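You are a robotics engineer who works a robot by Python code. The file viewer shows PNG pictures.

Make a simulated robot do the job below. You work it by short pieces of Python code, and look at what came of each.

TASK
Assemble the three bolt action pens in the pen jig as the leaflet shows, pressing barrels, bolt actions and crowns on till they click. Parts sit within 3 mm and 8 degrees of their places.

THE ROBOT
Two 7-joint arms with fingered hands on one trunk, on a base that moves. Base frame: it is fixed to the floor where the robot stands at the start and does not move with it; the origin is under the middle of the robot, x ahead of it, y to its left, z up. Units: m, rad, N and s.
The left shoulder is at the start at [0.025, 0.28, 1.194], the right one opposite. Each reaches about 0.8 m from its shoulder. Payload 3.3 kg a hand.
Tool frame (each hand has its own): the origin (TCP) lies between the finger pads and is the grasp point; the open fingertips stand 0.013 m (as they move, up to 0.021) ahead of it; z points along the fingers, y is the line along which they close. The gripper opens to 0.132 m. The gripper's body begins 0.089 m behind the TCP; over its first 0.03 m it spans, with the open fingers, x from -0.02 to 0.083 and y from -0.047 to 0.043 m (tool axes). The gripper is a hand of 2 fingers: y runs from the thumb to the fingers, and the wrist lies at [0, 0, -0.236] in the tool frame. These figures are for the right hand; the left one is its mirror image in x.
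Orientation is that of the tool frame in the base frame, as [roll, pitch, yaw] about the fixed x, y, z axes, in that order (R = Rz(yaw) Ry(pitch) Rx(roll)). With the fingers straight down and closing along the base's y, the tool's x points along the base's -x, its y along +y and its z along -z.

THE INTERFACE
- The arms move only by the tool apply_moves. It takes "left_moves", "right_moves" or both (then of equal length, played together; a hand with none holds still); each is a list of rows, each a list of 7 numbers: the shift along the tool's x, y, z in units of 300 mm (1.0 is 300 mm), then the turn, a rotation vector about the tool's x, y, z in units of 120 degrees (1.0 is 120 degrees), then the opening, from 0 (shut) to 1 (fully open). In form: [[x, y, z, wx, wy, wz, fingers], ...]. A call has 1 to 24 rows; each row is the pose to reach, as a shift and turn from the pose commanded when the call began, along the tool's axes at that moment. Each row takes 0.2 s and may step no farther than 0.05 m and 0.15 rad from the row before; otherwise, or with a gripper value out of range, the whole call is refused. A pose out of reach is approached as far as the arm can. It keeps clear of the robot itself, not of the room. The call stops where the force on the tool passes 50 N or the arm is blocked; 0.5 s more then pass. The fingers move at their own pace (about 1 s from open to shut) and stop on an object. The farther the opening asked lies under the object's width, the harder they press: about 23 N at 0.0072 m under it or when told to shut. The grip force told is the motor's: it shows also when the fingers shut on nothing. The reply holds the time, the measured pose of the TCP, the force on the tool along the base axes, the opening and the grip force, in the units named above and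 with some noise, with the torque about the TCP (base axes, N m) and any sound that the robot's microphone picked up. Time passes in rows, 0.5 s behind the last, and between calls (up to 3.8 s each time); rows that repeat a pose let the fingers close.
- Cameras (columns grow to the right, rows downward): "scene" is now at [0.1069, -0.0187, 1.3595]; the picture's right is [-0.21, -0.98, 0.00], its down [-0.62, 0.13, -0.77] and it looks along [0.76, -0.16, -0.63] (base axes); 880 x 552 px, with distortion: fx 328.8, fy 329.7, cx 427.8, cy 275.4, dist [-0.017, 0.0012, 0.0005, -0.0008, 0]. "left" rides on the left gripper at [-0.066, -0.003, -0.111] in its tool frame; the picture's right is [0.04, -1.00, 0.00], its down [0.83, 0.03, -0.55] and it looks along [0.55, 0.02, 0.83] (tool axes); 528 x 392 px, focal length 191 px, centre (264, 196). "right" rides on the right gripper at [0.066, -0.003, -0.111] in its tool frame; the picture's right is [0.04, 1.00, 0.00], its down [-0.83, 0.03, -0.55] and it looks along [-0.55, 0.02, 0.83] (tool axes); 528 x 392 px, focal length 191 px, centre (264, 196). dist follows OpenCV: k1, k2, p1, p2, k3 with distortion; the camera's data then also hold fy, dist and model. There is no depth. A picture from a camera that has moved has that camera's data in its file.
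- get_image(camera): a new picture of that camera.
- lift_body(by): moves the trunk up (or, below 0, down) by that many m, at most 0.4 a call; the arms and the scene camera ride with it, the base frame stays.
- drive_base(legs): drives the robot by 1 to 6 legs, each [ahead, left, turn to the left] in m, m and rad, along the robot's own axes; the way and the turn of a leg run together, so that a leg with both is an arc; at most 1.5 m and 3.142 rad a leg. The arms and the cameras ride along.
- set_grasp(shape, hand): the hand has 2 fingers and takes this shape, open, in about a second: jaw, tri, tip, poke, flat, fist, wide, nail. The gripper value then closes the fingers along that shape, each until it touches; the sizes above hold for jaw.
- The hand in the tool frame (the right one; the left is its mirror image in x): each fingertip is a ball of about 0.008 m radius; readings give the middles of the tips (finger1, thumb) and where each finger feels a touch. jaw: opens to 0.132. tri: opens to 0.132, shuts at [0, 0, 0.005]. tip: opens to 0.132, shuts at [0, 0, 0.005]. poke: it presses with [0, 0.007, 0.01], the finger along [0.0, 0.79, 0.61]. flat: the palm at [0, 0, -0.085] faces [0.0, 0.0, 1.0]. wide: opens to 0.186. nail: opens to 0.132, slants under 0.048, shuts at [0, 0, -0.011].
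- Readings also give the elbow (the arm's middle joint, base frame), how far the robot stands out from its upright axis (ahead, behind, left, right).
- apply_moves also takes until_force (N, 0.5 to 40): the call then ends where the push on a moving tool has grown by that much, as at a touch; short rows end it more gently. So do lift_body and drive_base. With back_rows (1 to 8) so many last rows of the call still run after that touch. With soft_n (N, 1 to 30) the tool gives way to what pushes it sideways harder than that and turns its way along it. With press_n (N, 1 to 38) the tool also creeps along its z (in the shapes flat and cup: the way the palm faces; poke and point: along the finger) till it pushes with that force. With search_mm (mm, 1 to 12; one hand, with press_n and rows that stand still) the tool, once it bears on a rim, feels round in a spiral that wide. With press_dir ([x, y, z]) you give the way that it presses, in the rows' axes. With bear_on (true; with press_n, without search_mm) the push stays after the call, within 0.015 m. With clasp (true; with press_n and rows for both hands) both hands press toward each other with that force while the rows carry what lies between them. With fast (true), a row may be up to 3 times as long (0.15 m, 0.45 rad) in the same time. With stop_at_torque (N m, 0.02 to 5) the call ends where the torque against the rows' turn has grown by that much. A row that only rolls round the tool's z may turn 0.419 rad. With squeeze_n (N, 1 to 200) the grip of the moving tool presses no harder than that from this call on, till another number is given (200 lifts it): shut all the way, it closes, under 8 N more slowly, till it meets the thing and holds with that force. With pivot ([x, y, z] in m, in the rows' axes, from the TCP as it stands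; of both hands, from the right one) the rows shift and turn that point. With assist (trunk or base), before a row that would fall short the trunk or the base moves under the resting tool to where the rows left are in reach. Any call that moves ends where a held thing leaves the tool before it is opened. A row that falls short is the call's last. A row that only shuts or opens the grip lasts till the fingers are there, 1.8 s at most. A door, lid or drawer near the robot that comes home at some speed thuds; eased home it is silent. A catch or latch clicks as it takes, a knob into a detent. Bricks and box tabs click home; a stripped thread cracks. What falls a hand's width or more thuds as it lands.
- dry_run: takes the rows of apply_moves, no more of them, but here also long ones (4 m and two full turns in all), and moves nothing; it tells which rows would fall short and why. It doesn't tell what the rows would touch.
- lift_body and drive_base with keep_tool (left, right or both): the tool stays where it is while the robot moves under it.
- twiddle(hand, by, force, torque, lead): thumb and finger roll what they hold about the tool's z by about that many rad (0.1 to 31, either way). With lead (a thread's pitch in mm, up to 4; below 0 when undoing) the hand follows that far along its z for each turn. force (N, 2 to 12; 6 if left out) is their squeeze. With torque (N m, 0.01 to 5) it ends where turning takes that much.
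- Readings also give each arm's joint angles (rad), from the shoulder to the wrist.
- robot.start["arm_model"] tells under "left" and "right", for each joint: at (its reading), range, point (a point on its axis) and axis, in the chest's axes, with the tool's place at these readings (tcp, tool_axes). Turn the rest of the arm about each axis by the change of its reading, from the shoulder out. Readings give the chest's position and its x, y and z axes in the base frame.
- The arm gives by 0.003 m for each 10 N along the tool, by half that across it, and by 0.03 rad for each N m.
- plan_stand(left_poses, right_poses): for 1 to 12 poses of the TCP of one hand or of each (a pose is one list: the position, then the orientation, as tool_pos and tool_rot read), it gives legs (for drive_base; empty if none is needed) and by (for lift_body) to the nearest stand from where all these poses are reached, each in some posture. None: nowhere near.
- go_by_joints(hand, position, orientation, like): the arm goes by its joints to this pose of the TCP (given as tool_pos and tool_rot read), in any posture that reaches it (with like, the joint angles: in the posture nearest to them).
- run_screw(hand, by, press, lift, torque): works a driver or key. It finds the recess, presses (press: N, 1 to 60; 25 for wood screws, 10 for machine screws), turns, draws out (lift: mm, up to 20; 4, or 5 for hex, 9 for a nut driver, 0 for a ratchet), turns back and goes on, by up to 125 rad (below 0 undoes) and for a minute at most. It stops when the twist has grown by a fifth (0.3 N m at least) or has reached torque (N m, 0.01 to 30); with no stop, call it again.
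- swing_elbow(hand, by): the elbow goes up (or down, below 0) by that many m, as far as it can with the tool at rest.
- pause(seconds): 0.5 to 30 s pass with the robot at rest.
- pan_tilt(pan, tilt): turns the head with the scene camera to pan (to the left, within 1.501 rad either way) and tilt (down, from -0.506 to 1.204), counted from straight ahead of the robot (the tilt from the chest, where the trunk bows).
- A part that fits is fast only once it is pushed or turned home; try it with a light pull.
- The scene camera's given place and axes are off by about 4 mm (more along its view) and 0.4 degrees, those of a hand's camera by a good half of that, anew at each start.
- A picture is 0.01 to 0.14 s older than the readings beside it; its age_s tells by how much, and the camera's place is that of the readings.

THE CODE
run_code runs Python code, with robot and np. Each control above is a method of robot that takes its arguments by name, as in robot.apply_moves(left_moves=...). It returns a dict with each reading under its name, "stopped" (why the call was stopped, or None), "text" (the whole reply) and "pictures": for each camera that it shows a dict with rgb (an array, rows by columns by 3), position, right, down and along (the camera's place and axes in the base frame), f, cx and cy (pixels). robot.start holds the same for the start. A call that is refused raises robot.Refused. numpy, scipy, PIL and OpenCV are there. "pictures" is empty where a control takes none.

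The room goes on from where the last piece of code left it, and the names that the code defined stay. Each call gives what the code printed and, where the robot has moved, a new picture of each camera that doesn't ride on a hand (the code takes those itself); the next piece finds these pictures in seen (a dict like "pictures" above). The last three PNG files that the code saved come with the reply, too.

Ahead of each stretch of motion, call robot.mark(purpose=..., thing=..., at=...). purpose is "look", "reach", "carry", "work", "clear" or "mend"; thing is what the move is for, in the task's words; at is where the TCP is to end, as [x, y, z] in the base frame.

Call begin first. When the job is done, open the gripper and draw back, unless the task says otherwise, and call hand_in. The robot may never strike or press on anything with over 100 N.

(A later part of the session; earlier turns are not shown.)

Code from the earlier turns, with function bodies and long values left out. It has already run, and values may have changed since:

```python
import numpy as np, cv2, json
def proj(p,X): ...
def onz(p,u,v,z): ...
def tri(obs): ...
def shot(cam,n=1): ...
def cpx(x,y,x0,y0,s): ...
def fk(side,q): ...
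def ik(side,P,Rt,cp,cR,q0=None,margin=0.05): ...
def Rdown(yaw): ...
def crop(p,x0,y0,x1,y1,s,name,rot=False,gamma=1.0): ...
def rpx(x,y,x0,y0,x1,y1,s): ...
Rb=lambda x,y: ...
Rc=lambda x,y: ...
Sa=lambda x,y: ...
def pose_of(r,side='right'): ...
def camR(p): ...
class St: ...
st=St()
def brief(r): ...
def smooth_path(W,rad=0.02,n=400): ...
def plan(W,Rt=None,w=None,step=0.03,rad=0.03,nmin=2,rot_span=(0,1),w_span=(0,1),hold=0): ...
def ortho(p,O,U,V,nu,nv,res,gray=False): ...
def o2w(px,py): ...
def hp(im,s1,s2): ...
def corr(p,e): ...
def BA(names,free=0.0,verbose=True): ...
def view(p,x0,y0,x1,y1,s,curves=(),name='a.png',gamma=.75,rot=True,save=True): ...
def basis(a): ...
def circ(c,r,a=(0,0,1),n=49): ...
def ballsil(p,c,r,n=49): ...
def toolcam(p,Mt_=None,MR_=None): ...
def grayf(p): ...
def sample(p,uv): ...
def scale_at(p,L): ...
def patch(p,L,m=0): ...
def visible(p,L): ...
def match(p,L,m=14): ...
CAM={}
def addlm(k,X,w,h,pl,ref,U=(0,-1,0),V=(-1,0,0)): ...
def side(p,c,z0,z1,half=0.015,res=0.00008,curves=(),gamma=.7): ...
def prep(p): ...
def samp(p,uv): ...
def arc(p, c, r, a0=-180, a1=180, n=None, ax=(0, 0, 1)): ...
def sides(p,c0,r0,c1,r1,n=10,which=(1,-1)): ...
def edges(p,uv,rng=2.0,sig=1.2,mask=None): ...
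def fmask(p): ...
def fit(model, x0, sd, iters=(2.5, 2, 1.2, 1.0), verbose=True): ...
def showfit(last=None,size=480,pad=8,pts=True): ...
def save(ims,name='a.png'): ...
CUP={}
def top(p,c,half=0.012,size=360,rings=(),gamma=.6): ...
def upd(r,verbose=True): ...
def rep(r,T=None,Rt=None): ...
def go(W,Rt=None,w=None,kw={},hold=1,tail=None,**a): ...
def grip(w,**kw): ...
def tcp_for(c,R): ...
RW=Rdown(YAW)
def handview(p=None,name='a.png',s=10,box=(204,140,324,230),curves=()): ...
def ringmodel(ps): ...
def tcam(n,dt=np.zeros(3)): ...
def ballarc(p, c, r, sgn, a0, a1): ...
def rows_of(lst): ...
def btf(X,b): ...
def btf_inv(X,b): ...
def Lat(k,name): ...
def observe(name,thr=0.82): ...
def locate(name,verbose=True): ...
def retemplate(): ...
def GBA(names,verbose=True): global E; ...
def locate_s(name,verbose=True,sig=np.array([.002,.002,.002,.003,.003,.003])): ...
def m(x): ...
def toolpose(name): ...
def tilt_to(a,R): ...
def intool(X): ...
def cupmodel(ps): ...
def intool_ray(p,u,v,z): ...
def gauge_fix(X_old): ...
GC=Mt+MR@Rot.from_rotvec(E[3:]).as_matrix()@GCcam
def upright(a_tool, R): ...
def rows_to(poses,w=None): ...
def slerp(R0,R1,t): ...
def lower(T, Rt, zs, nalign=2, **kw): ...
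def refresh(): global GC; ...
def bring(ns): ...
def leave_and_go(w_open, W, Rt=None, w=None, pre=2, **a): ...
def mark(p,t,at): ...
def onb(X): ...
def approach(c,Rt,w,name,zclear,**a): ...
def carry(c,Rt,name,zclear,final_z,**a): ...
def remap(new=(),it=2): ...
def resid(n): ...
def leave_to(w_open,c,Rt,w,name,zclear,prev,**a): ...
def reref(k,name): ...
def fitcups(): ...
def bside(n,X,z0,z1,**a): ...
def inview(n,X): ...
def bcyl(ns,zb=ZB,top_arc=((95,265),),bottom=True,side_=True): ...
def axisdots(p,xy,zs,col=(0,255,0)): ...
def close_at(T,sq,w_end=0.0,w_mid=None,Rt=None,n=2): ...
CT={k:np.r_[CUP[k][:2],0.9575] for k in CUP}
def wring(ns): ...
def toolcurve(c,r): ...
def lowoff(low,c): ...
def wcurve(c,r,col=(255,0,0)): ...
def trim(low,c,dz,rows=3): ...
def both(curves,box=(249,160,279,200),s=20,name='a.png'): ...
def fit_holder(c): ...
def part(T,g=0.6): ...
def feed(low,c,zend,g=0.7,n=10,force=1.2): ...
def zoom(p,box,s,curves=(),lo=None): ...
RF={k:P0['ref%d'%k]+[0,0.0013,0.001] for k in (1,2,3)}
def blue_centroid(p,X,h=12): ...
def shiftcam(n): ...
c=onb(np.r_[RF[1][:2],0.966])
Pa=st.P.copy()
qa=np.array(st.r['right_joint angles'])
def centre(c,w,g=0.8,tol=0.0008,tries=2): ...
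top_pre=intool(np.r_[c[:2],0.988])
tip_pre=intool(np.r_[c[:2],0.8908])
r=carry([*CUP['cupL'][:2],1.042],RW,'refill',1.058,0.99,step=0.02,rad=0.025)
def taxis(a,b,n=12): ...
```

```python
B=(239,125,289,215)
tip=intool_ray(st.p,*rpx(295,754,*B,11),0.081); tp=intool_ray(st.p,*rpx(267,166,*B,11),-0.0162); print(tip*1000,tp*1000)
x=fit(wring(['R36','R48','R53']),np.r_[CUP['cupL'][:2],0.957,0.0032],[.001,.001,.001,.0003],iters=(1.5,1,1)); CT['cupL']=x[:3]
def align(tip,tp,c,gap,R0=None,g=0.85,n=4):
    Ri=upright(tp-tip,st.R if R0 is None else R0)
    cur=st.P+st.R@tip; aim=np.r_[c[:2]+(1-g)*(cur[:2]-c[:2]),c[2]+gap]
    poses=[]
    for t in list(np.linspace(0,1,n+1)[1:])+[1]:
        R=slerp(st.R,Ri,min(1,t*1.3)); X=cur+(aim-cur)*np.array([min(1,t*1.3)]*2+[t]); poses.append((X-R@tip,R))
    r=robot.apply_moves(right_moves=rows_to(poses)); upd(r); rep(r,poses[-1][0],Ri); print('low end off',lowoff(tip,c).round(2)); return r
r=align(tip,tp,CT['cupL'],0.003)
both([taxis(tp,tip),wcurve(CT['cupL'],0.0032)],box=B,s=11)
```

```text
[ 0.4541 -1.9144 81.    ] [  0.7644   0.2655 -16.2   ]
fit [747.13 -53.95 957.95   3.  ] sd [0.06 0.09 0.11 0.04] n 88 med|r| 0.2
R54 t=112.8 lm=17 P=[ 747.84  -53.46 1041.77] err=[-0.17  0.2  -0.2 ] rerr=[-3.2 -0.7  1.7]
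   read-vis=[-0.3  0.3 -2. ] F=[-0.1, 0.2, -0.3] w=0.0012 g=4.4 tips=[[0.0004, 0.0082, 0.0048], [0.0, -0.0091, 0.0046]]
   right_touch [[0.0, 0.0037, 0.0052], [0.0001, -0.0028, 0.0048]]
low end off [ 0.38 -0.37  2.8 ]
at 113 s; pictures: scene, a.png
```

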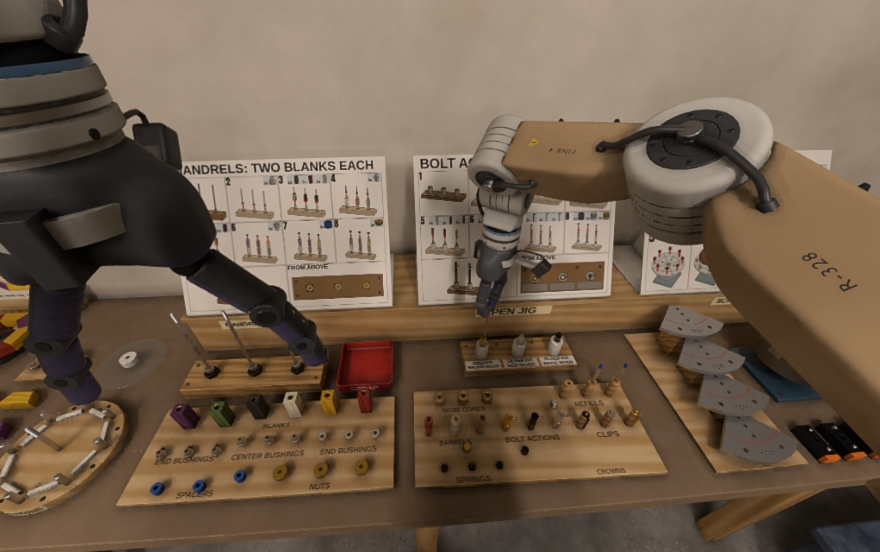

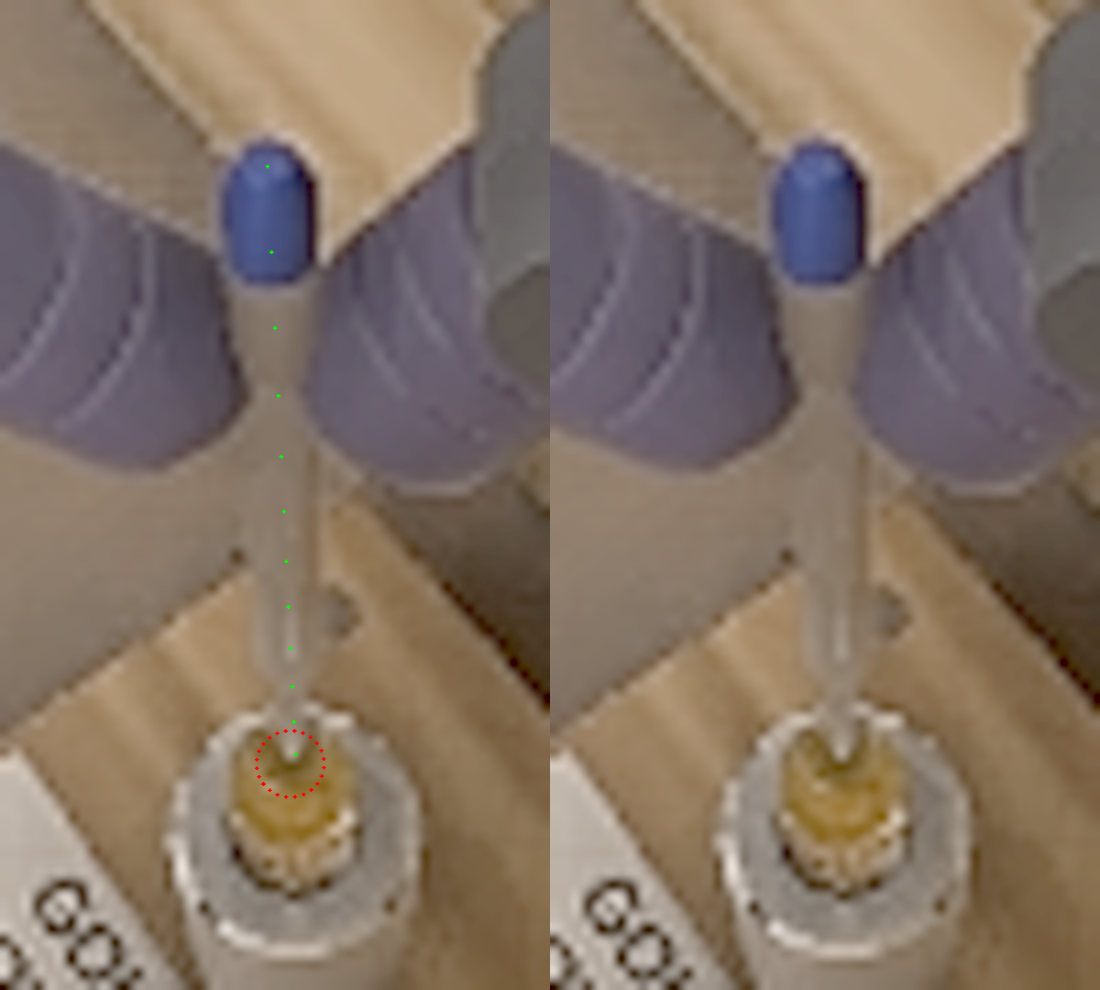

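```python
def sink(tip,c,steps,g=0.7,force=1.5,**kw):
    off=lowoff(tip,c)/1000; T=st.P-np.r_[off[:2]*g,0]
    r=lower(T,st.R.copy(),list(st.P[2]-np.cumsum(steps)/1000),nalign=2,until_force=force,**kw)
    print('low end off',lowoff(tip,c).round(2),'low z',round((st.P+st.R@tip)[2],4)); return r
r=sink(tip,np.r_[CUP['cupL'][:2]*.5+CT['cupL'][:2]*.5,0.957],[1.5,2,2.5,4,4,4,3,2,1.5,1.5,1.5,1.5,2,3,3,3,3,2,2,1.5,1.5,1.5,1.5,1.5])
both([taxis(tp,tip),wcurve(CT['cupL'],0.0032)],box=B,s=9)
```

```text
R55 t=118.0 lm=13 P=[747.79 -53.24 987.29] err=[ 0.02 -0.18  0.02] rerr=[-0.3  0.3 -0.8]
   read-vis=[ 0.4 -0.9 -1.9] F=[-0.6, 1.0, 0.0] w=0.0012 g=4.0 tips=[[0.0004, 0.0082, 0.0048], [0.0, -0.0091, 0.0046]]
   right_touch [[0.0003, 0.0033, 0.0058], [-0.0001, -0.0028, 0.0048]]
low end off [  0.03  -0.38 -50.73] low z 0.9063
at 118 s; pictures: scene, a.png
```

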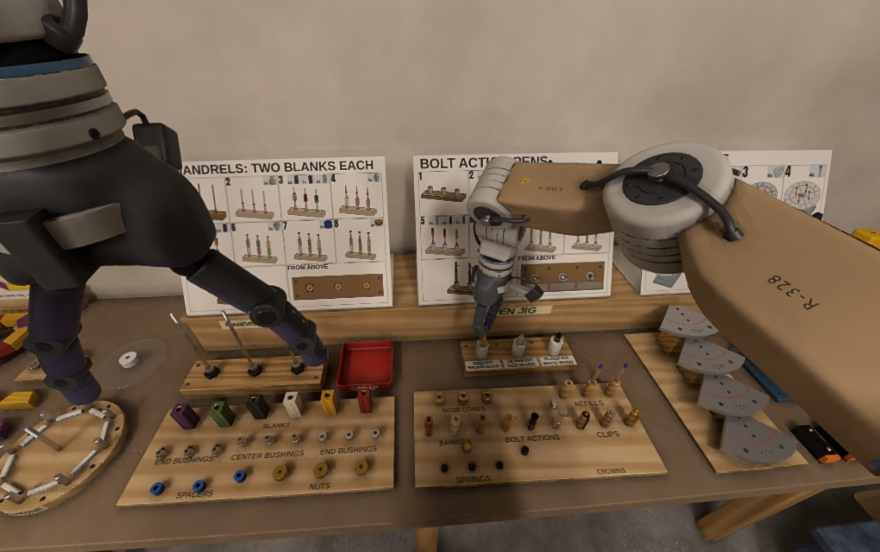

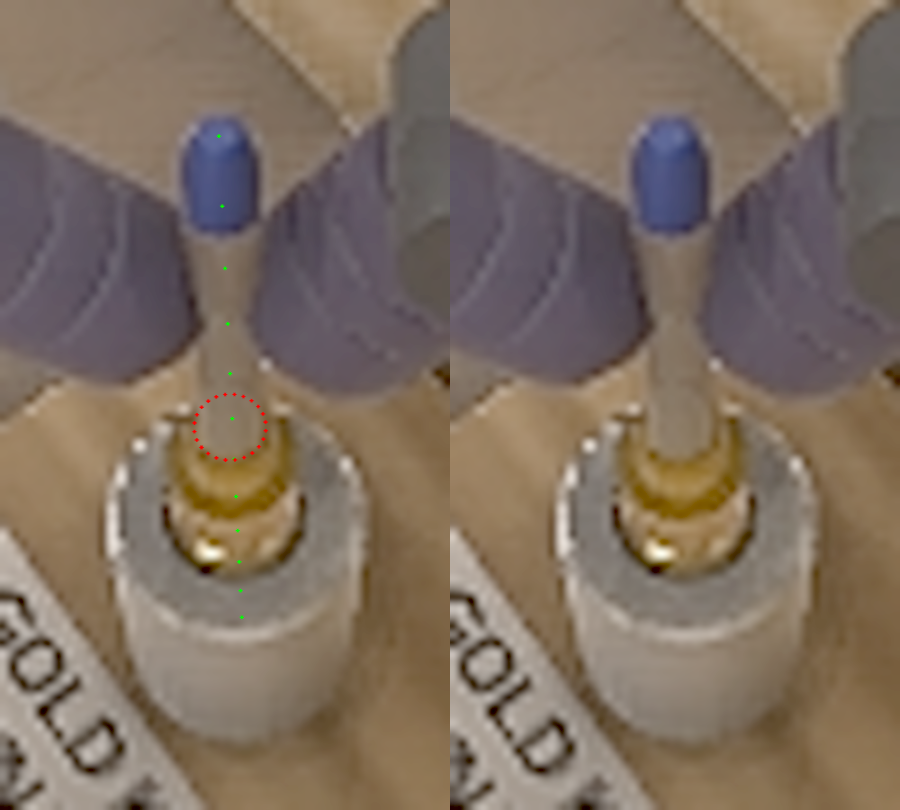

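```python
r=sink(tip,np.r_[(st.P+st.R@tip)[:2],0.957],[1]*8,force=1.2)
```

```text
R56 t=119.6 lm=11 P=[748.09 -53.33 984.25] err=[ 0.29 -0.09  4.96] rerr=[-0.1  0.4  0.1]
   read-vis=[ 1.   0.2 -2. ] F=[0.0, 0.2, 0.3] w=0.0012 g=3.9 tips=[[0.0004, 0.0082, 0.0048], [0.0, -0.0091, 0.0046]]
   right_touch [[-0.0006, 0.003, 0.0043], [-0.0007, -0.0027, 0.0047]]
   stopped in row 5 (right hand): the force on the tool changed by as much as was asked; the commanded pose now lies on the row's line, as far along as the tool got
low end off [  0.26  -0.09 -53.77] low z 0.9032
at 120 s; pictures: scene
```

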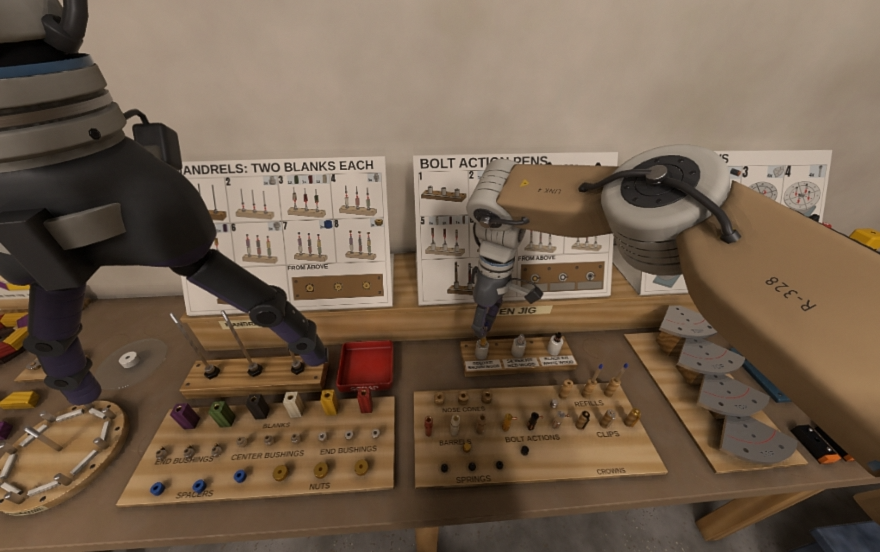

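```python
def leave_up(w_open,prev,dz,Rt=None):
    mark('clear',prev,st.P+[0,0,dz])
    r=leave_and_go(w_open,[st.P+[0,0,dz]],Rt,hold=0,nmin=2,step=0.016); st.after=st.name; return r
leave_up(0.018,'refill',0.025)
a=view(st.p,239,135,289,215,8,[axisdots(st.p,CUP['cupL'],[0.957,1.0])],save=False,gamma=.55)
c=onb(np.r_[RF[2][:2],0.966])
r=approach(c,RW,0.018,'refill',1.024,step=0.028,rad=0.02)
print('offset (tool)',(intool(c)-GC)*1000)
save(np.hstack([a,view(st.p,239,135,289,215,8,[axisdots(st.p,c,np.arange(0.936,0.99,0.004))],save=False,gamma=.55)]))
```

```text
R57 t=121.4 lm=17 P=[ 748.04  -53.71 1009.21] err=[-0.05 -0.38 -0.03]
   read-vis=[-0.4 -0.9 -1.9] F=[-0.2, -0.8, 0.4] w=0.0166 g=0.1 tips=[[0.0002, 0.0173, 0.0044], [0.0004, -0.0174, 0.0044]]
R58 landmarks 19 rms px 0.152 d [ 0.6   0.45 -0.    0.28  0.01  0.66]
R58 t=125.1 lm=19 P=[ 639.98 -239.47  970.99] err=[-1.49  2.06 -0.02] rerr=[ 7.5  5.9 -0.8]
   read-vis=[-0.3 -1.2 -1.3] F=[-0.4, 0.2, 0.8] w=0.0166 g=0.1 tips=[[0.0002, 0.0173, 0.0044], [0.0004, -0.0174, 0.0044]]
   right_mean force [0.05, 0.03, -0.22]
offset (tool) [ 0.6289 -2.5138 -0.0454]
at 125 s; pictures: scene, a.png
```

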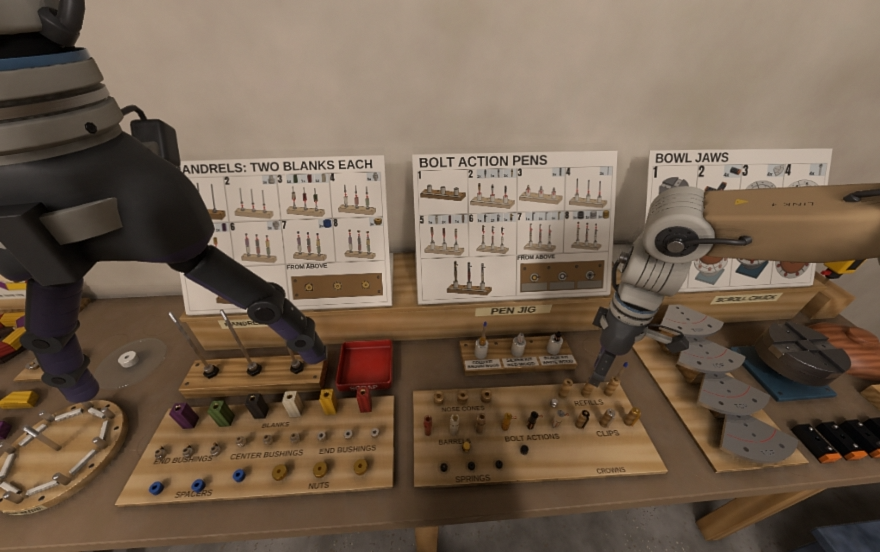

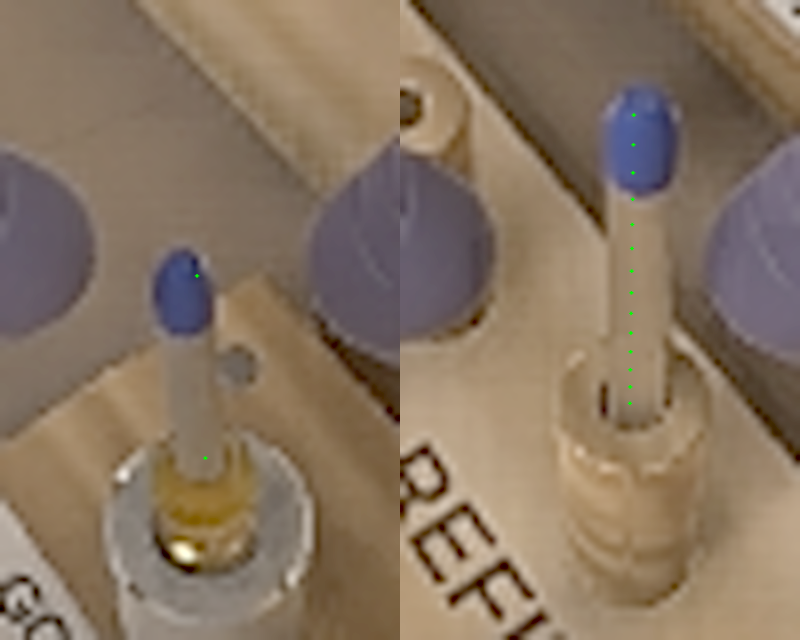

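```python
def nomask(p):
    prep(p); q=dict(p); q['_fm']=np.zeros(p['rgb'].shape[:2],bool); return q
def capcurves(p,t,a=(0,0,1)):
    a=np.array(a,float); a/=np.linalg.norm(a); t=np.array(t)
    return [(p,arc(p,t-0.0087*a,0.0029,-80,80,10,ax=a)),(p,arc(p,t,0.0017,120,240,6,ax=a))]+[(p,s) for s in sides(p,t-0.0087*a,0.0029,t-0.003*a,0.0029,6)]
def fit_cap(t,zsd=0.0001,ps=None):
    ps=[nomask(p) for p in (ps or [st.p])]
    return fit(lambda x:sum([capcurves(p,x) for p in ps],[]),t,[.0015,.0015,zsd],iters=(2.5,1.5,1,1))
x=fit_cap(np.r_[onb(RF[1])[:2],0.988],0.001,[CAM['R49'],CAM['R51'],CAM['R27'],CAM['R29']]); a=showfit(size=200); ZR=x[2]
x=fit_cap(np.r_[c[:2],ZR]); print((x[:2]-c[:2])*1000); b=showfit(size=200)
c=np.r_[x[:2],0.966]
centre(c,0.012,g=0.75)
r=grip(0.002,squeeze_n=4)
top_pre=intool(np.r_[c[:2],ZR]); tip_pre=intool(np.r_[c[:2],0.8908]); print(top_pre*1000,tip_pre*1000)
assert 'right_touch' in r and r['right_gripper_force']>2
r=carry([*CUP['cupM'][:2],1.042],RW,'refill',1.058,0.99,step=0.02,rad=0.025)
both([taxis(top_pre,tip_pre),wcurve(CT['cupM'],0.0032)],box=B,s=11); save(np.hstack([a,b]),'b.png')
```

```text
fit [ 643.8  -196.33  988.04] sd [0.03 0.04 0.05] n 112 med|r| 0.2
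fit [ 642.89 -241.36  988.01] sd [0.08 0.08 0.1 ] n 28 med|r| 0.17
[1.1957 0.4744]
R59 t=126.0 lm=16 P=[ 642.7  -240.83  970.64] err=[ 0.69 -0.14 -0.37]
   read-vis=[-0.1 -1.1 -1. ] F=[0.4, -0.3, -0.3] w=0.0114 g=0.1 tips=[[0.0002, 0.0107, 0.0042], [0.0005, -0.012, 0.0048]]
offset (tool) [ 0.2  -0.16 -0.37]
R60 landmarks 16 rms px 0.146 d [ 0.17  1.87 -0.04  0.86  1.13  0.14]
R60 t=126.9 lm=16 P=[ 642.76 -240.75  970.85]
   read-vis=[-0.2 -1.  -1.2] F=[0.0, 0.1, -0.4] w=0.0021 g=4.2 tips=[[0.0004, 0.0088, 0.0043], [0.0001, -0.0092, 0.0054]]
   right_mean force [-0.21, -0.42, 0.37]
   right_touch [[0.001, 0.0023, 0.0048], [-0.0005, -0.0032, 0.0048]]
[  0.3615  -0.3302 -17.1865] [ 0.4836 -1.2518 80.0457]
R61 t=131.3 lm=18 P=[ 746.38 -133.85 1047.07] err=[-0.05 -0.74  0.07] rerr=[ 0.7 -6.  -0.5]
   read-vis=[ 1.  -0.5 -1.2] F=[0.2, 0.3, 0.4] w=0.0000 g=2.9 tips=[[-0.0007, 0.0106, 0.0063], [0.0005, -0.0078, 0.0052]]
   right_mean force [-0.08, 0.1, 0.13]
   right_touch [[0.001, 0.0044, 0.0056], [0.0008, -0.0026, 0.0049]]
at 131 s; pictures: scene, a.png, b.png
```

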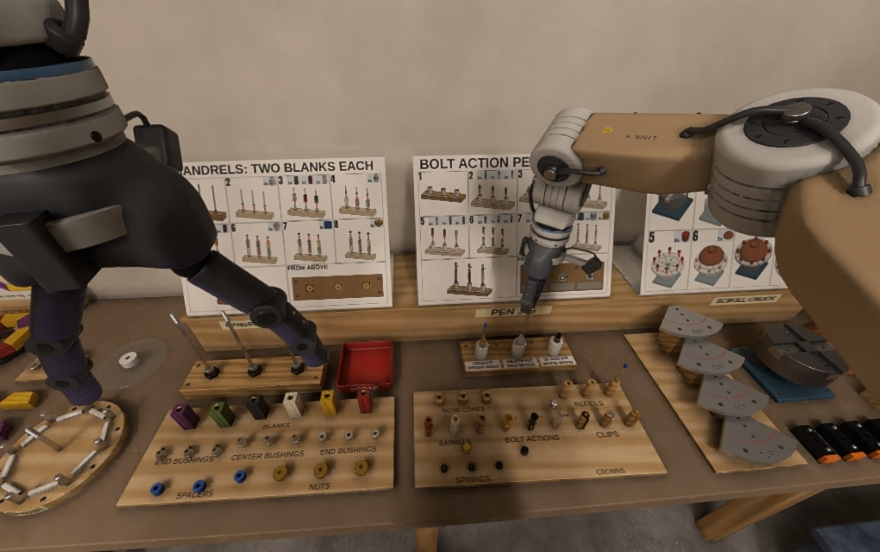

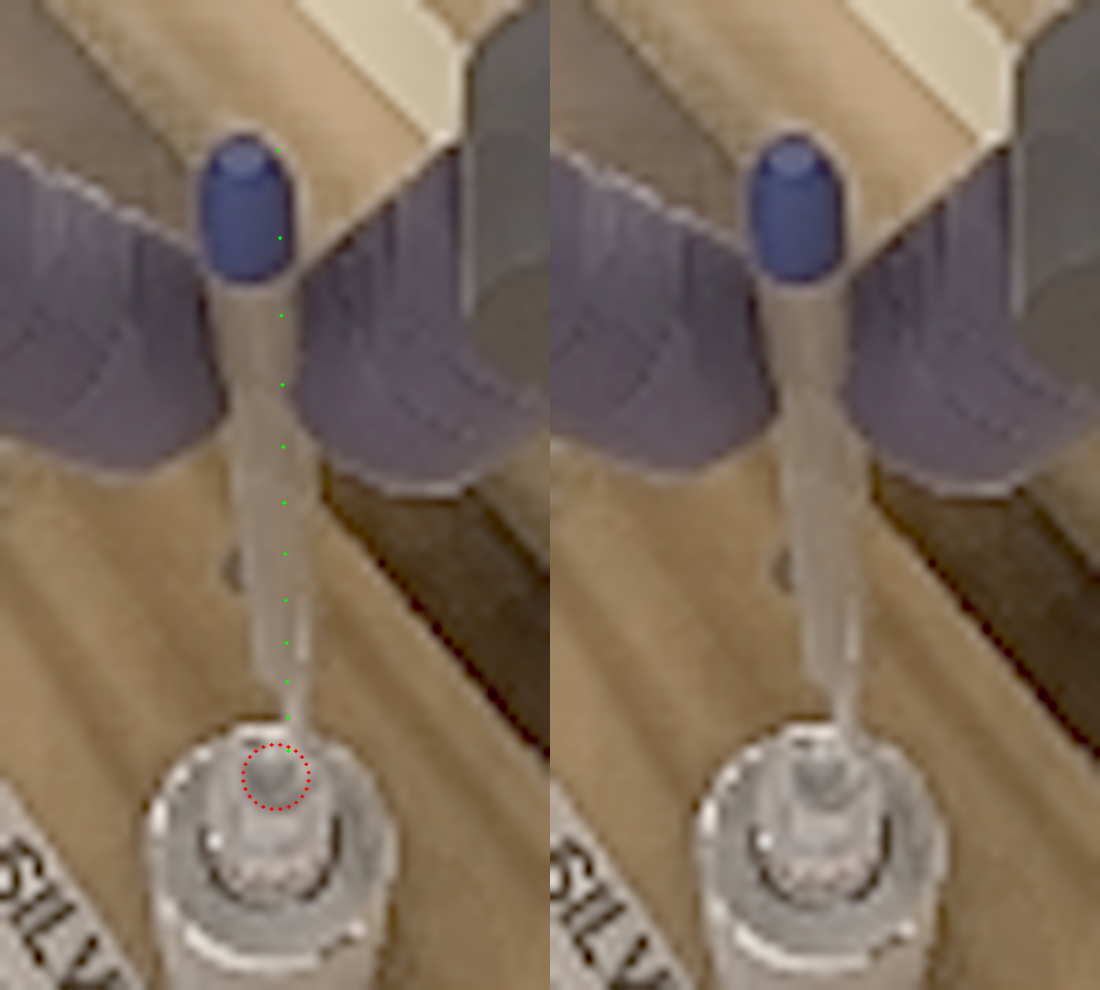

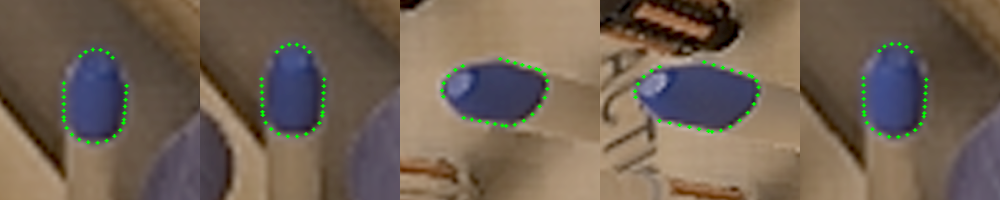

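```python
tip=intool_ray(st.p,*rpx(301,752,*B,11),0.080); tp=intool_ray(st.p,*rpx(243,158,*B,11),-0.0172); print(tip*1000,tp*1000)
x=fit(wring(['R53','R54','R57']),np.r_[CUP['cupM'][:2],0.957,0.0031],[.001,.001,.0003,.0002],iters=(1.5,1,1)); CT['cupM']=x[:3]; save(showfit(size=200),'b.png')
r=align(tip,tp,CT['cupM'],0.003)
both([taxis(tp,tip),wcurve(CT['cupM'],0.0032)],box=B,s=11)
```

```text
[ 0.5821 -2.471  80.    ] [  0.9776   1.5589 -17.2   ]
fit [ 747.01 -133.31  956.99    3.31] sd [0.07 0.06 0.3  0.03] n 88 med|r| 0.22
R62 t=132.7 lm=18 P=[ 749.65 -133.58 1039.37] err=[ 1.21 -0.05 -0.65] rerr=[-3.6 -1.1  0.5]
   read-vis=[ 0.4 -2.  -1.3] F=[-0.7, 0.1, -0.6] w=0.0000 g=2.8 tips=[[-0.0007, 0.0106, 0.0063], [0.0005, -0.0078, 0.0052]]
   right_touch [[0.0011, 0.004, 0.0066], [0.0011, -0.0023, 0.0055]]
low end off [ 1.5  -0.71  2.35]
at 133 s; pictures: scene, b.png, a.png
```

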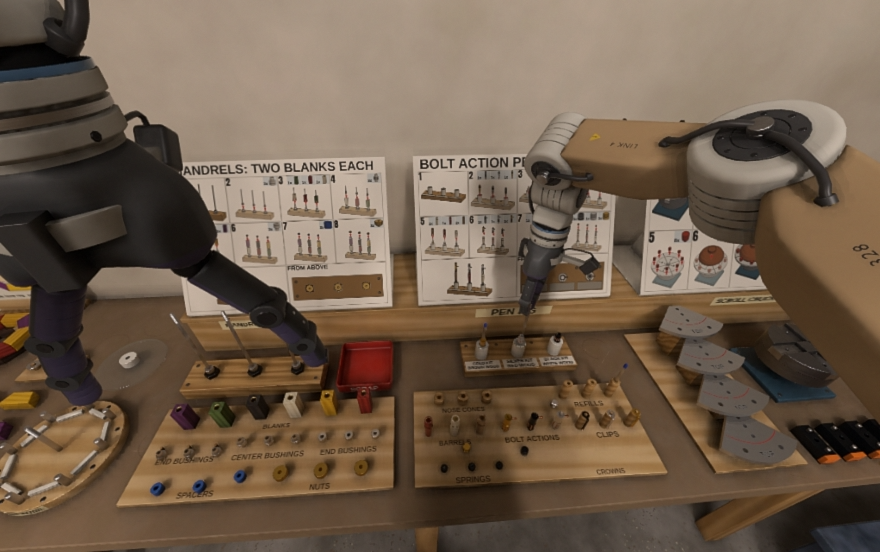

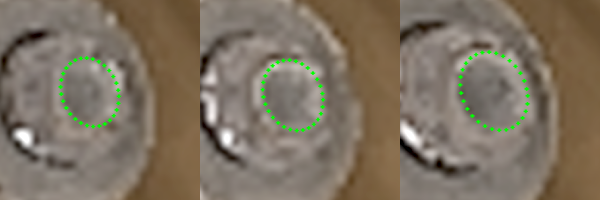

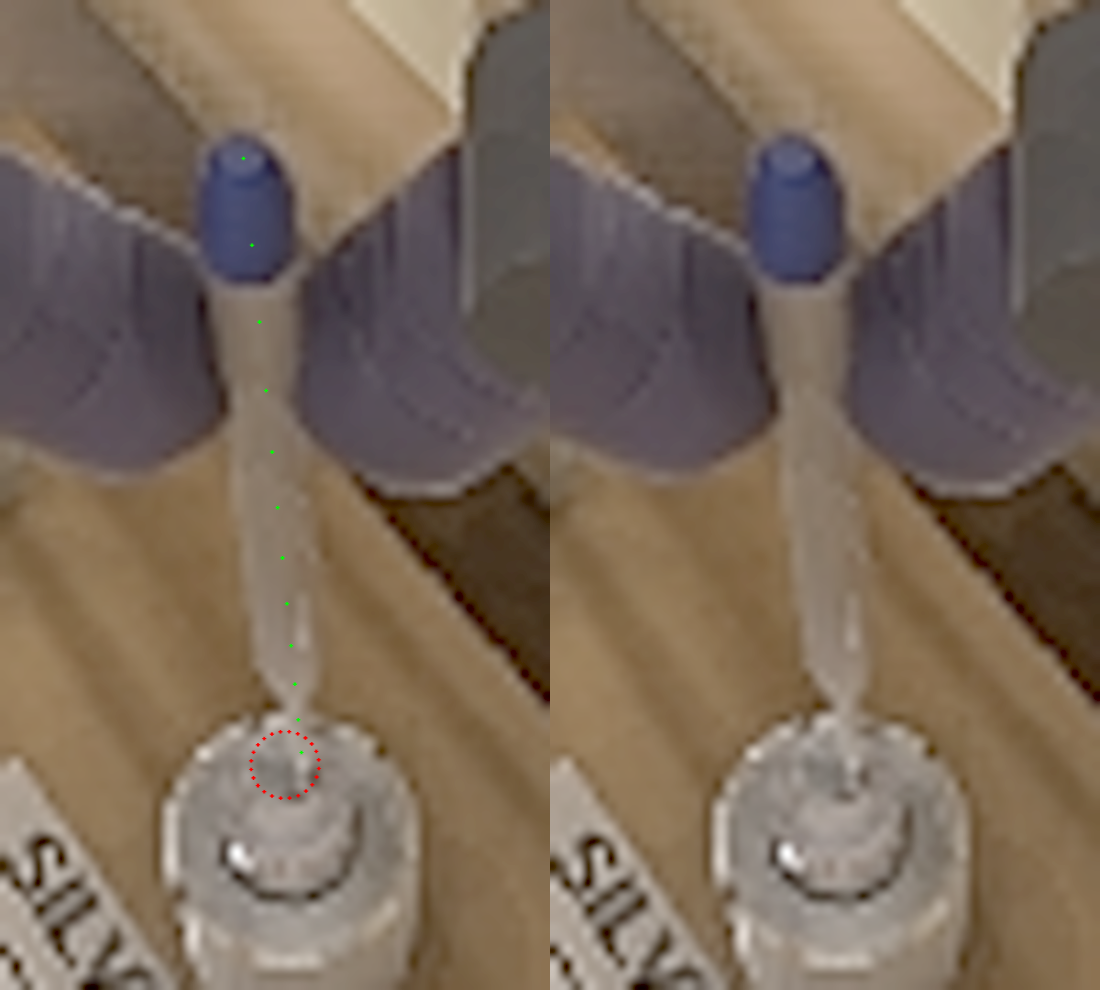

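```python
save(zoom(st.p,(248,135,276,175),22),'b.png')
tip=intool_ray(st.p,*rpx(304,777,*B,11),0.080); print(tip*1000,lowoff(tip,CT['cupM']))
r=align(tip,tp,CT['cupM'],0.002,n=3,g=0.8)
save(np.hstack([zoom(st.p,(248,135,276,175),20,[taxis(tp,tip),wcurve(CT['cupM'],0.0032)]),zoom(st.p,(248,135,276,175),20)]))
```

```text
[ 2.932 -2.83  80.   ] [ 0.2669 -2.745   2.3479]
R63 t=133.6 lm=18 P=[ 748.07 -133.4  1039.77] err=[-0.45 -0.05  0.69] rerr=[-0.3  2.4  0.9]
   read-vis=[ 0.  -1.6 -0.8] F=[-0.5, -1.0, -0.2] w=0.0000 g=3.2 tips=[[-0.0007, 0.0106, 0.0063], [0.0005, -0.0078, 0.0052]]
   right_touch [[0.0015, 0.0042, 0.006], [0.0009, -0.0021, 0.005]]
low end off [-0.58 -0.62  2.7 ]
at 134 s; pictures: scene, b.png, a.png
```

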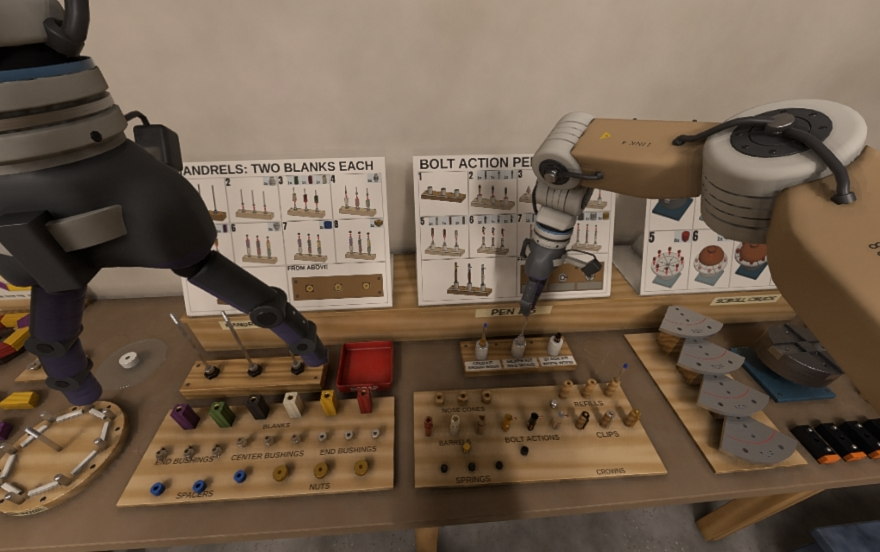

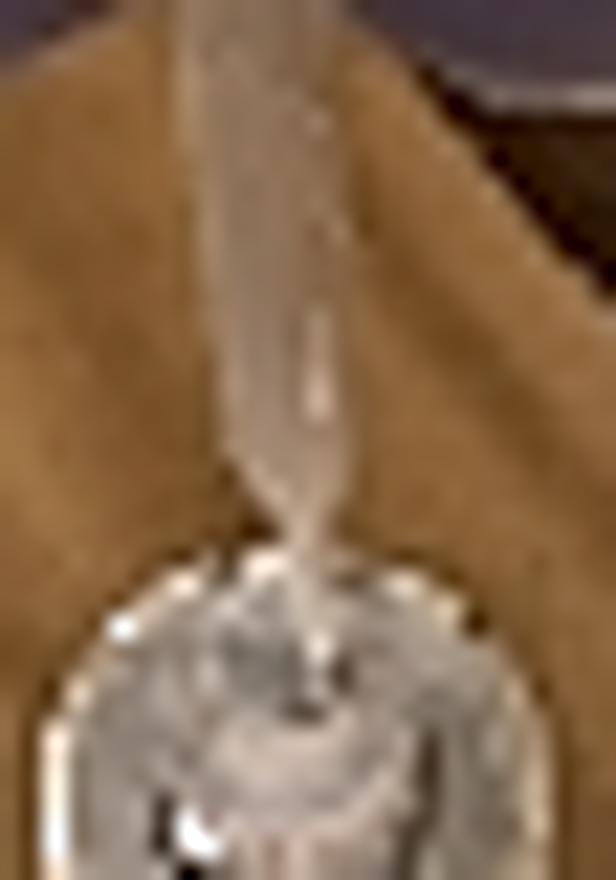

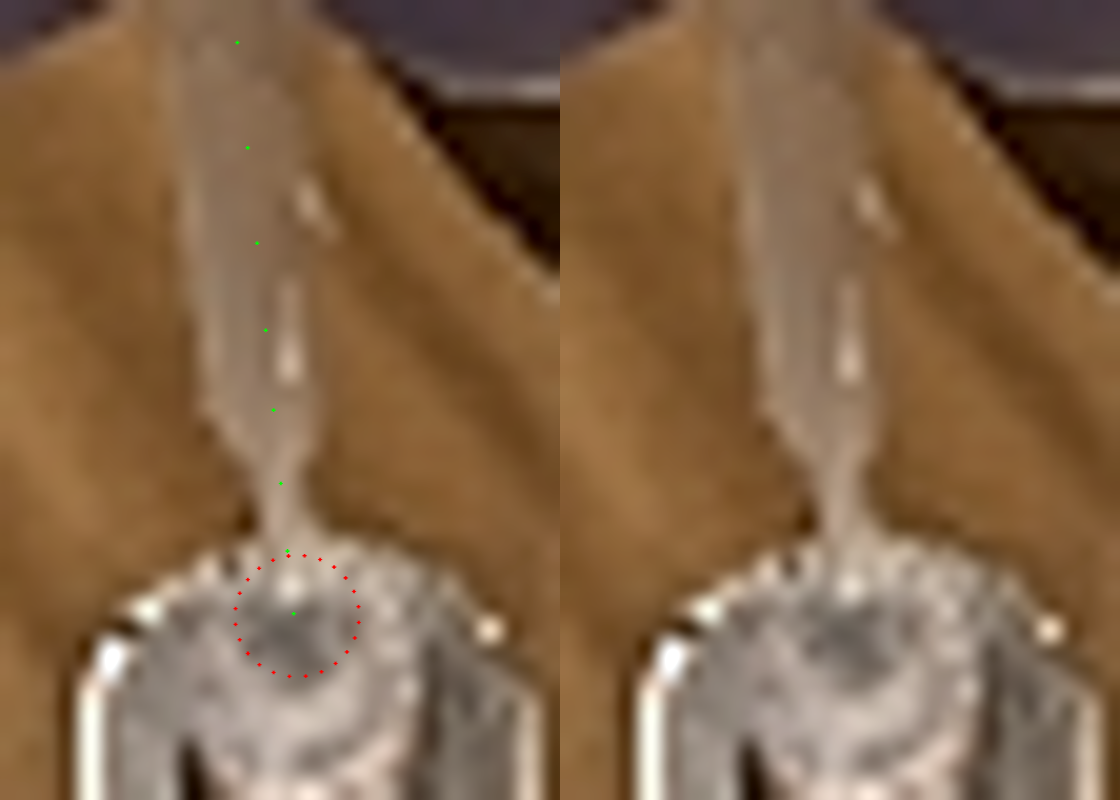

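```python
tip=np.array([0.0024,-0.0028,0.080])
STEPS=[1.5,2,3,4,4,4,3,2,1.5,1.5,1.5,1.5,2.5,3.5,4,4,3.5,3,2,1.5,1.2,1,1,1]; print(sum(STEPS))
r=sink(tip,CT['cupM'],STEPS,g=0.5)
both([taxis(tp,tip),wcurve(CT['cupM'],0.0032)],box=B,s=8)
```

```text
57.7
R64 landmarks 12 rms px 0.13 d [-0.1   1.5   1.15  1.03 -0.75  0.23]
R64 t=139.1 lm=12 P=[ 748.73 -133.92  983.41] err=[ 0.53 -0.62  1.33] rerr=[-0.1  2.3 -0.6]
   read-vis=[-0.7 -0.4 -0.3] F=[-0.1, 0.8, 0.3] w=0.0000 g=3.6 tips=[[0.0007, 0.0093, 0.0054], [0.0001, -0.0096, 0.0047]]
   right_touch [[0.0011, 0.0034, 0.0059], [0.0012, -0.0013, 0.0056]]
   stopped in row 24 (right hand): the force on the tool changed by as much as was asked; the commanded pose now lies on the row's line, as far along as the tool got
low end off [  0.22  -0.73 -53.66] low z 0.9033
at 139 s; pictures: scene, a.png
```

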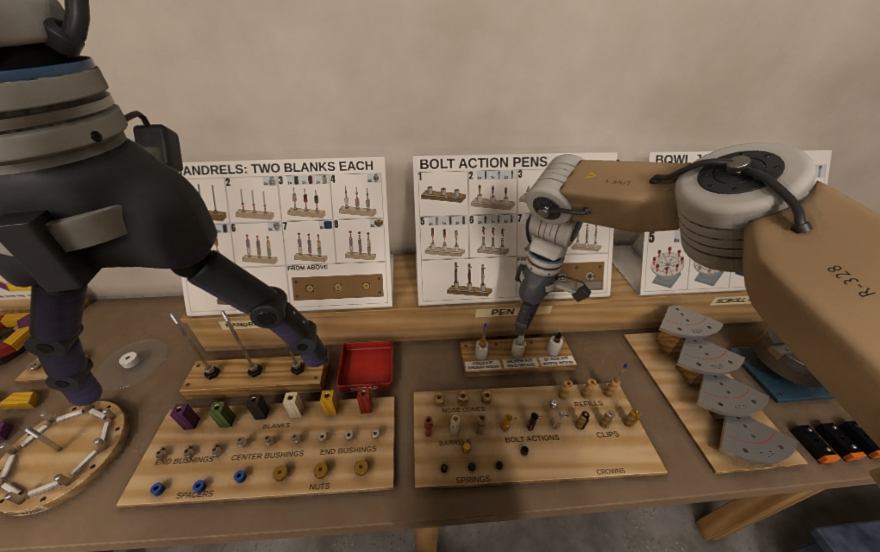

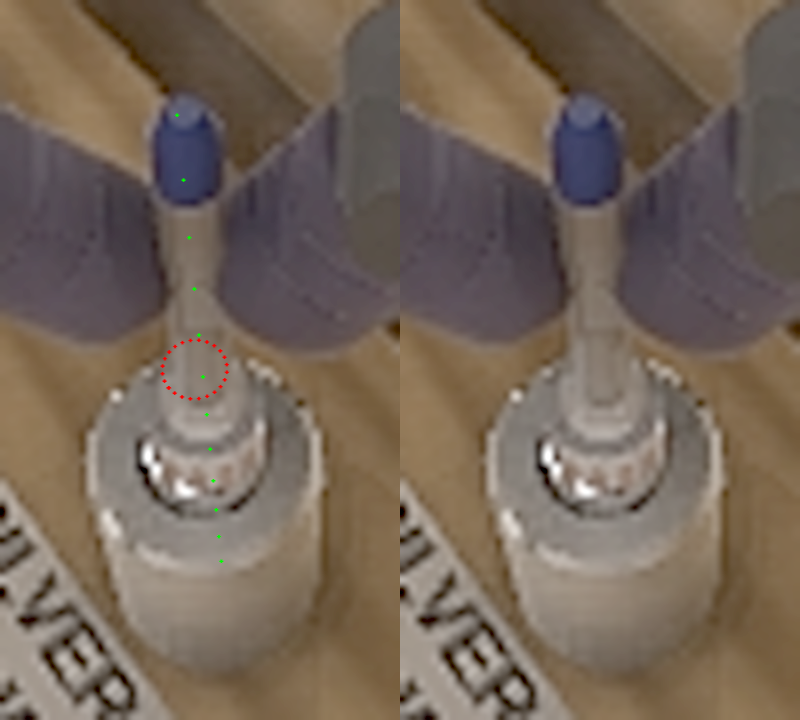

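```python
leave_up(0.018,'refill',0.025)
c=onb(np.r_[RF[3][:2],0.966])+[0.0005,0.0003,0]
r=approach(c+[0.001,-0.001,0],RW,0.018,'refill',1.024,step=0.026,rad=0.02)
x=fit_cap(np.r_[c[:2],ZR]); print((x[:2]-c[:2])*1000); save(showfit(size=240,pad=20),'b.png')
assert np.linalg.norm(x[:2]-c[:2])<0.002
c=np.r_[x[:2],0.966]
centre(c,0.012,g=0.75)
r=grip(0.002,squeeze_n=4)
top_pre=intool(np.r_[c[:2],ZR]); tip_pre=intool(np.r_[c[:2],0.8908]); print(top_pre*1000,tip_pre*1000)
assert 'right_touch' in r and r['right_gripper_force']>2
r=carry([*CUP['cupR'][:2],1.042],RW,'refill',1.056,0.99,step=0.016,rad=0.022)
B2=(248,130,280,215)
save(np.hstack([zoom(st.p,B2,13,[taxis(top_pre,tip_pre),wcurve(CT['cupR'],0.0032)]),zoom(st.p,B2,13)]))
```

```text
R65 t=141.0 lm=14 P=[ 748.78 -133.26 1007.99] err=[ 0.05  0.66 -0.41]
   read-vis=[-1.  -0.7 -2. ] F=[-0.4, 0.3, 0.4] w=0.0193 g=0.0 tips=[[0.0001, 0.0175, 0.0053], [0.0001, -0.0177, 0.0044]]
R66 landmarks 17 rms px 0.136 d [-0.5   0.59  1.18 -1.13 -0.85  1.25]
R66 t=144.6 lm=17 P=[ 640.66 -289.21  970.73] err=[-1.07 -0.51 -0.27] rerr=[ 1.2  0.8 -0.4]
   read-vis=[-0.4 -2.2 -1.2] F=[0.4, -0.1, 0.0] w=0.0189 g=0.1 tips=[[0.0001, 0.0175, 0.0053], [0.0001, -0.0177, 0.0044]]
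   right_mean force [0.2, -0.02, -0.07]
fit [ 640.68 -287.99  988.02] sd [0.08 0.1  0.1 ] n 28 med|r| 0.15
[-0.2751  0.0178]
R67 landmarks 17 rms px 0.133 d [ 0.69  1.35  0.09 -1.38 -0.55  0.06]
R67 t=146.0 lm=17 P=[ 640.76 -286.88  971.17] err=[0.25 1.2  0.17]
   read-vis=[-0.6 -0.9 -1. ] F=[0.1, 0.1, 0.3] w=0.0118 g=0.0 tips=[[0.0002, 0.0138, 0.0044], [0.0, -0.0144, 0.005]]
R68 t=146.7 lm=17 P=[ 640.12 -287.63  971.47] err=[-0.41 -0.14  0.47]
   read-vis=[-0.3 -2.1  0. ] F=[0.3, 0.6, 0.1] w=0.0118 g=0.0 tips=[[0.0002, 0.0138, 0.0044], [0.0, -0.0144, 0.005]]
offset (tool) [-0.17 -0.3   0.47]
R69 t=147.7 lm=15 P=[ 640.11 -287.57  971.37]
   read-vis=[-0.2 -2.1  0.1] F=[-0.6, 0.0, -0.2] w=0.0018 g=4.0 tips=[[0.0005, 0.0085, 0.0055], [-0.0002, -0.0097, 0.0054]]
   right_mean force [0.16, 0.13, 0.01]
   right_touch [[-0.0005, 0.0026, 0.004], [-0.0003, -0.003, 0.0046]]
[ -0.0628  -0.6893 -16.6701] [ 0.0329 -0.8141 80.5664]
R70 t=152.2 lm=16 P=[ 745.82 -213.83 1047.38] err=[ 0.13 -0.65  0.38] rerr=[2.  1.7 0.4]
   read-vis=[ 0.5 -1.1 -1.4] F=[-0.3, 0.1, 0.4] w=0.0002 g=4.0 tips=[[0.0005, 0.0085, 0.0055], [-0.0002, -0.0097, 0.0054]]
   right_mean force [0.22, 0.12, 0.17]
   right_touch [[-0.0005, 0.002, 0.005], [-0.0004, -0.002, 0.0051]]
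at 152 s; pictures: scene, b.png, a.png
```

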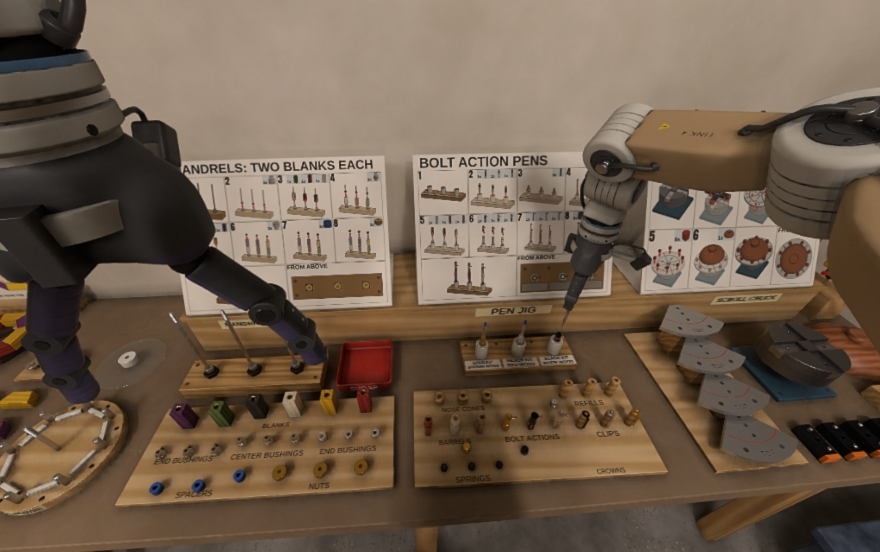

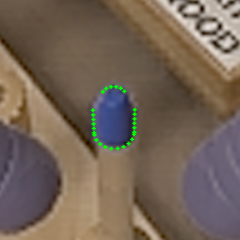

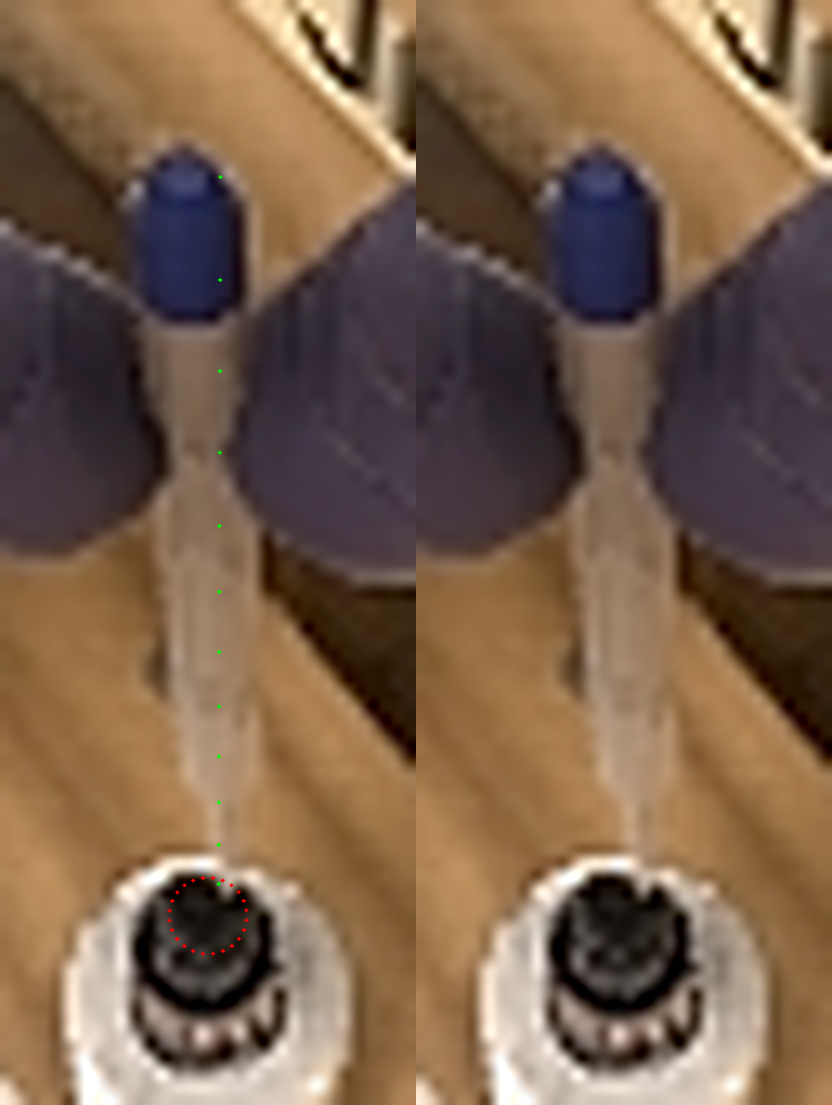

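```python
tip=intool_ray(st.p,*rpx(227,887,*B2,13),0.0805); tp=intool_ray(st.p,*rpx(184,180,*B2,13),-0.0167); print(tip*1000,tp*1000)
def flange(ns,a=((-180,170),)):
    def m(x): return [(CAM[n],arc(CAM[n],x[:3],x[3],a0,a1)) for n in ns for a0,a1 in a]
    return m
x=fit(flange(['R61','R62','R70','R48'],((70,125),(235,290))),np.r_[CUP['cupR'][:2],0.9498,0.0062],[.001,.001,.0005,.0003],iters=(1.5,1,1)); save(showfit(size=240),'b.png')
CT['cupR']=np.r_[x[:2],0.957]
r=align(tip,tp,CT['cupR'],0.003)
save(np.hstack([zoom(st.p,(248,130,276,170),16,[taxis(tp,tip),wcurve(CT['cupR'],0.0032)]),zoom(st.p,(248,130,276,170),16)]))
```

```text
[ 0.3031 -1.532  80.5   ] [  0.2208   0.9664 -16.7   ]
fit [ 745.65 -213.02  949.91    6.16] sd [0.08 0.06 0.4  0.05] n 32 med|r| 0.1
R71 t=153.5 lm=13 P=[ 746.35 -213.32 1040.25] err=[-0.01  0.14 -0.26] rerr=[-3.7  2.9 -0. ]
   read-vis=[ 0.3 -1.7 -1.5] F=[-0.2, -0.6, -0.7] w=0.0002 g=4.6 tips=[[0.0005, 0.0085, 0.0055], [-0.0002, -0.0097, 0.0054]]
   right_touch [[0.0, 0.0029, 0.0054], [0.0, -0.0025, 0.0057]]
low end off [-0.09 -0.44  2.74]
at 153 s; pictures: scene, b.png, a.png
```

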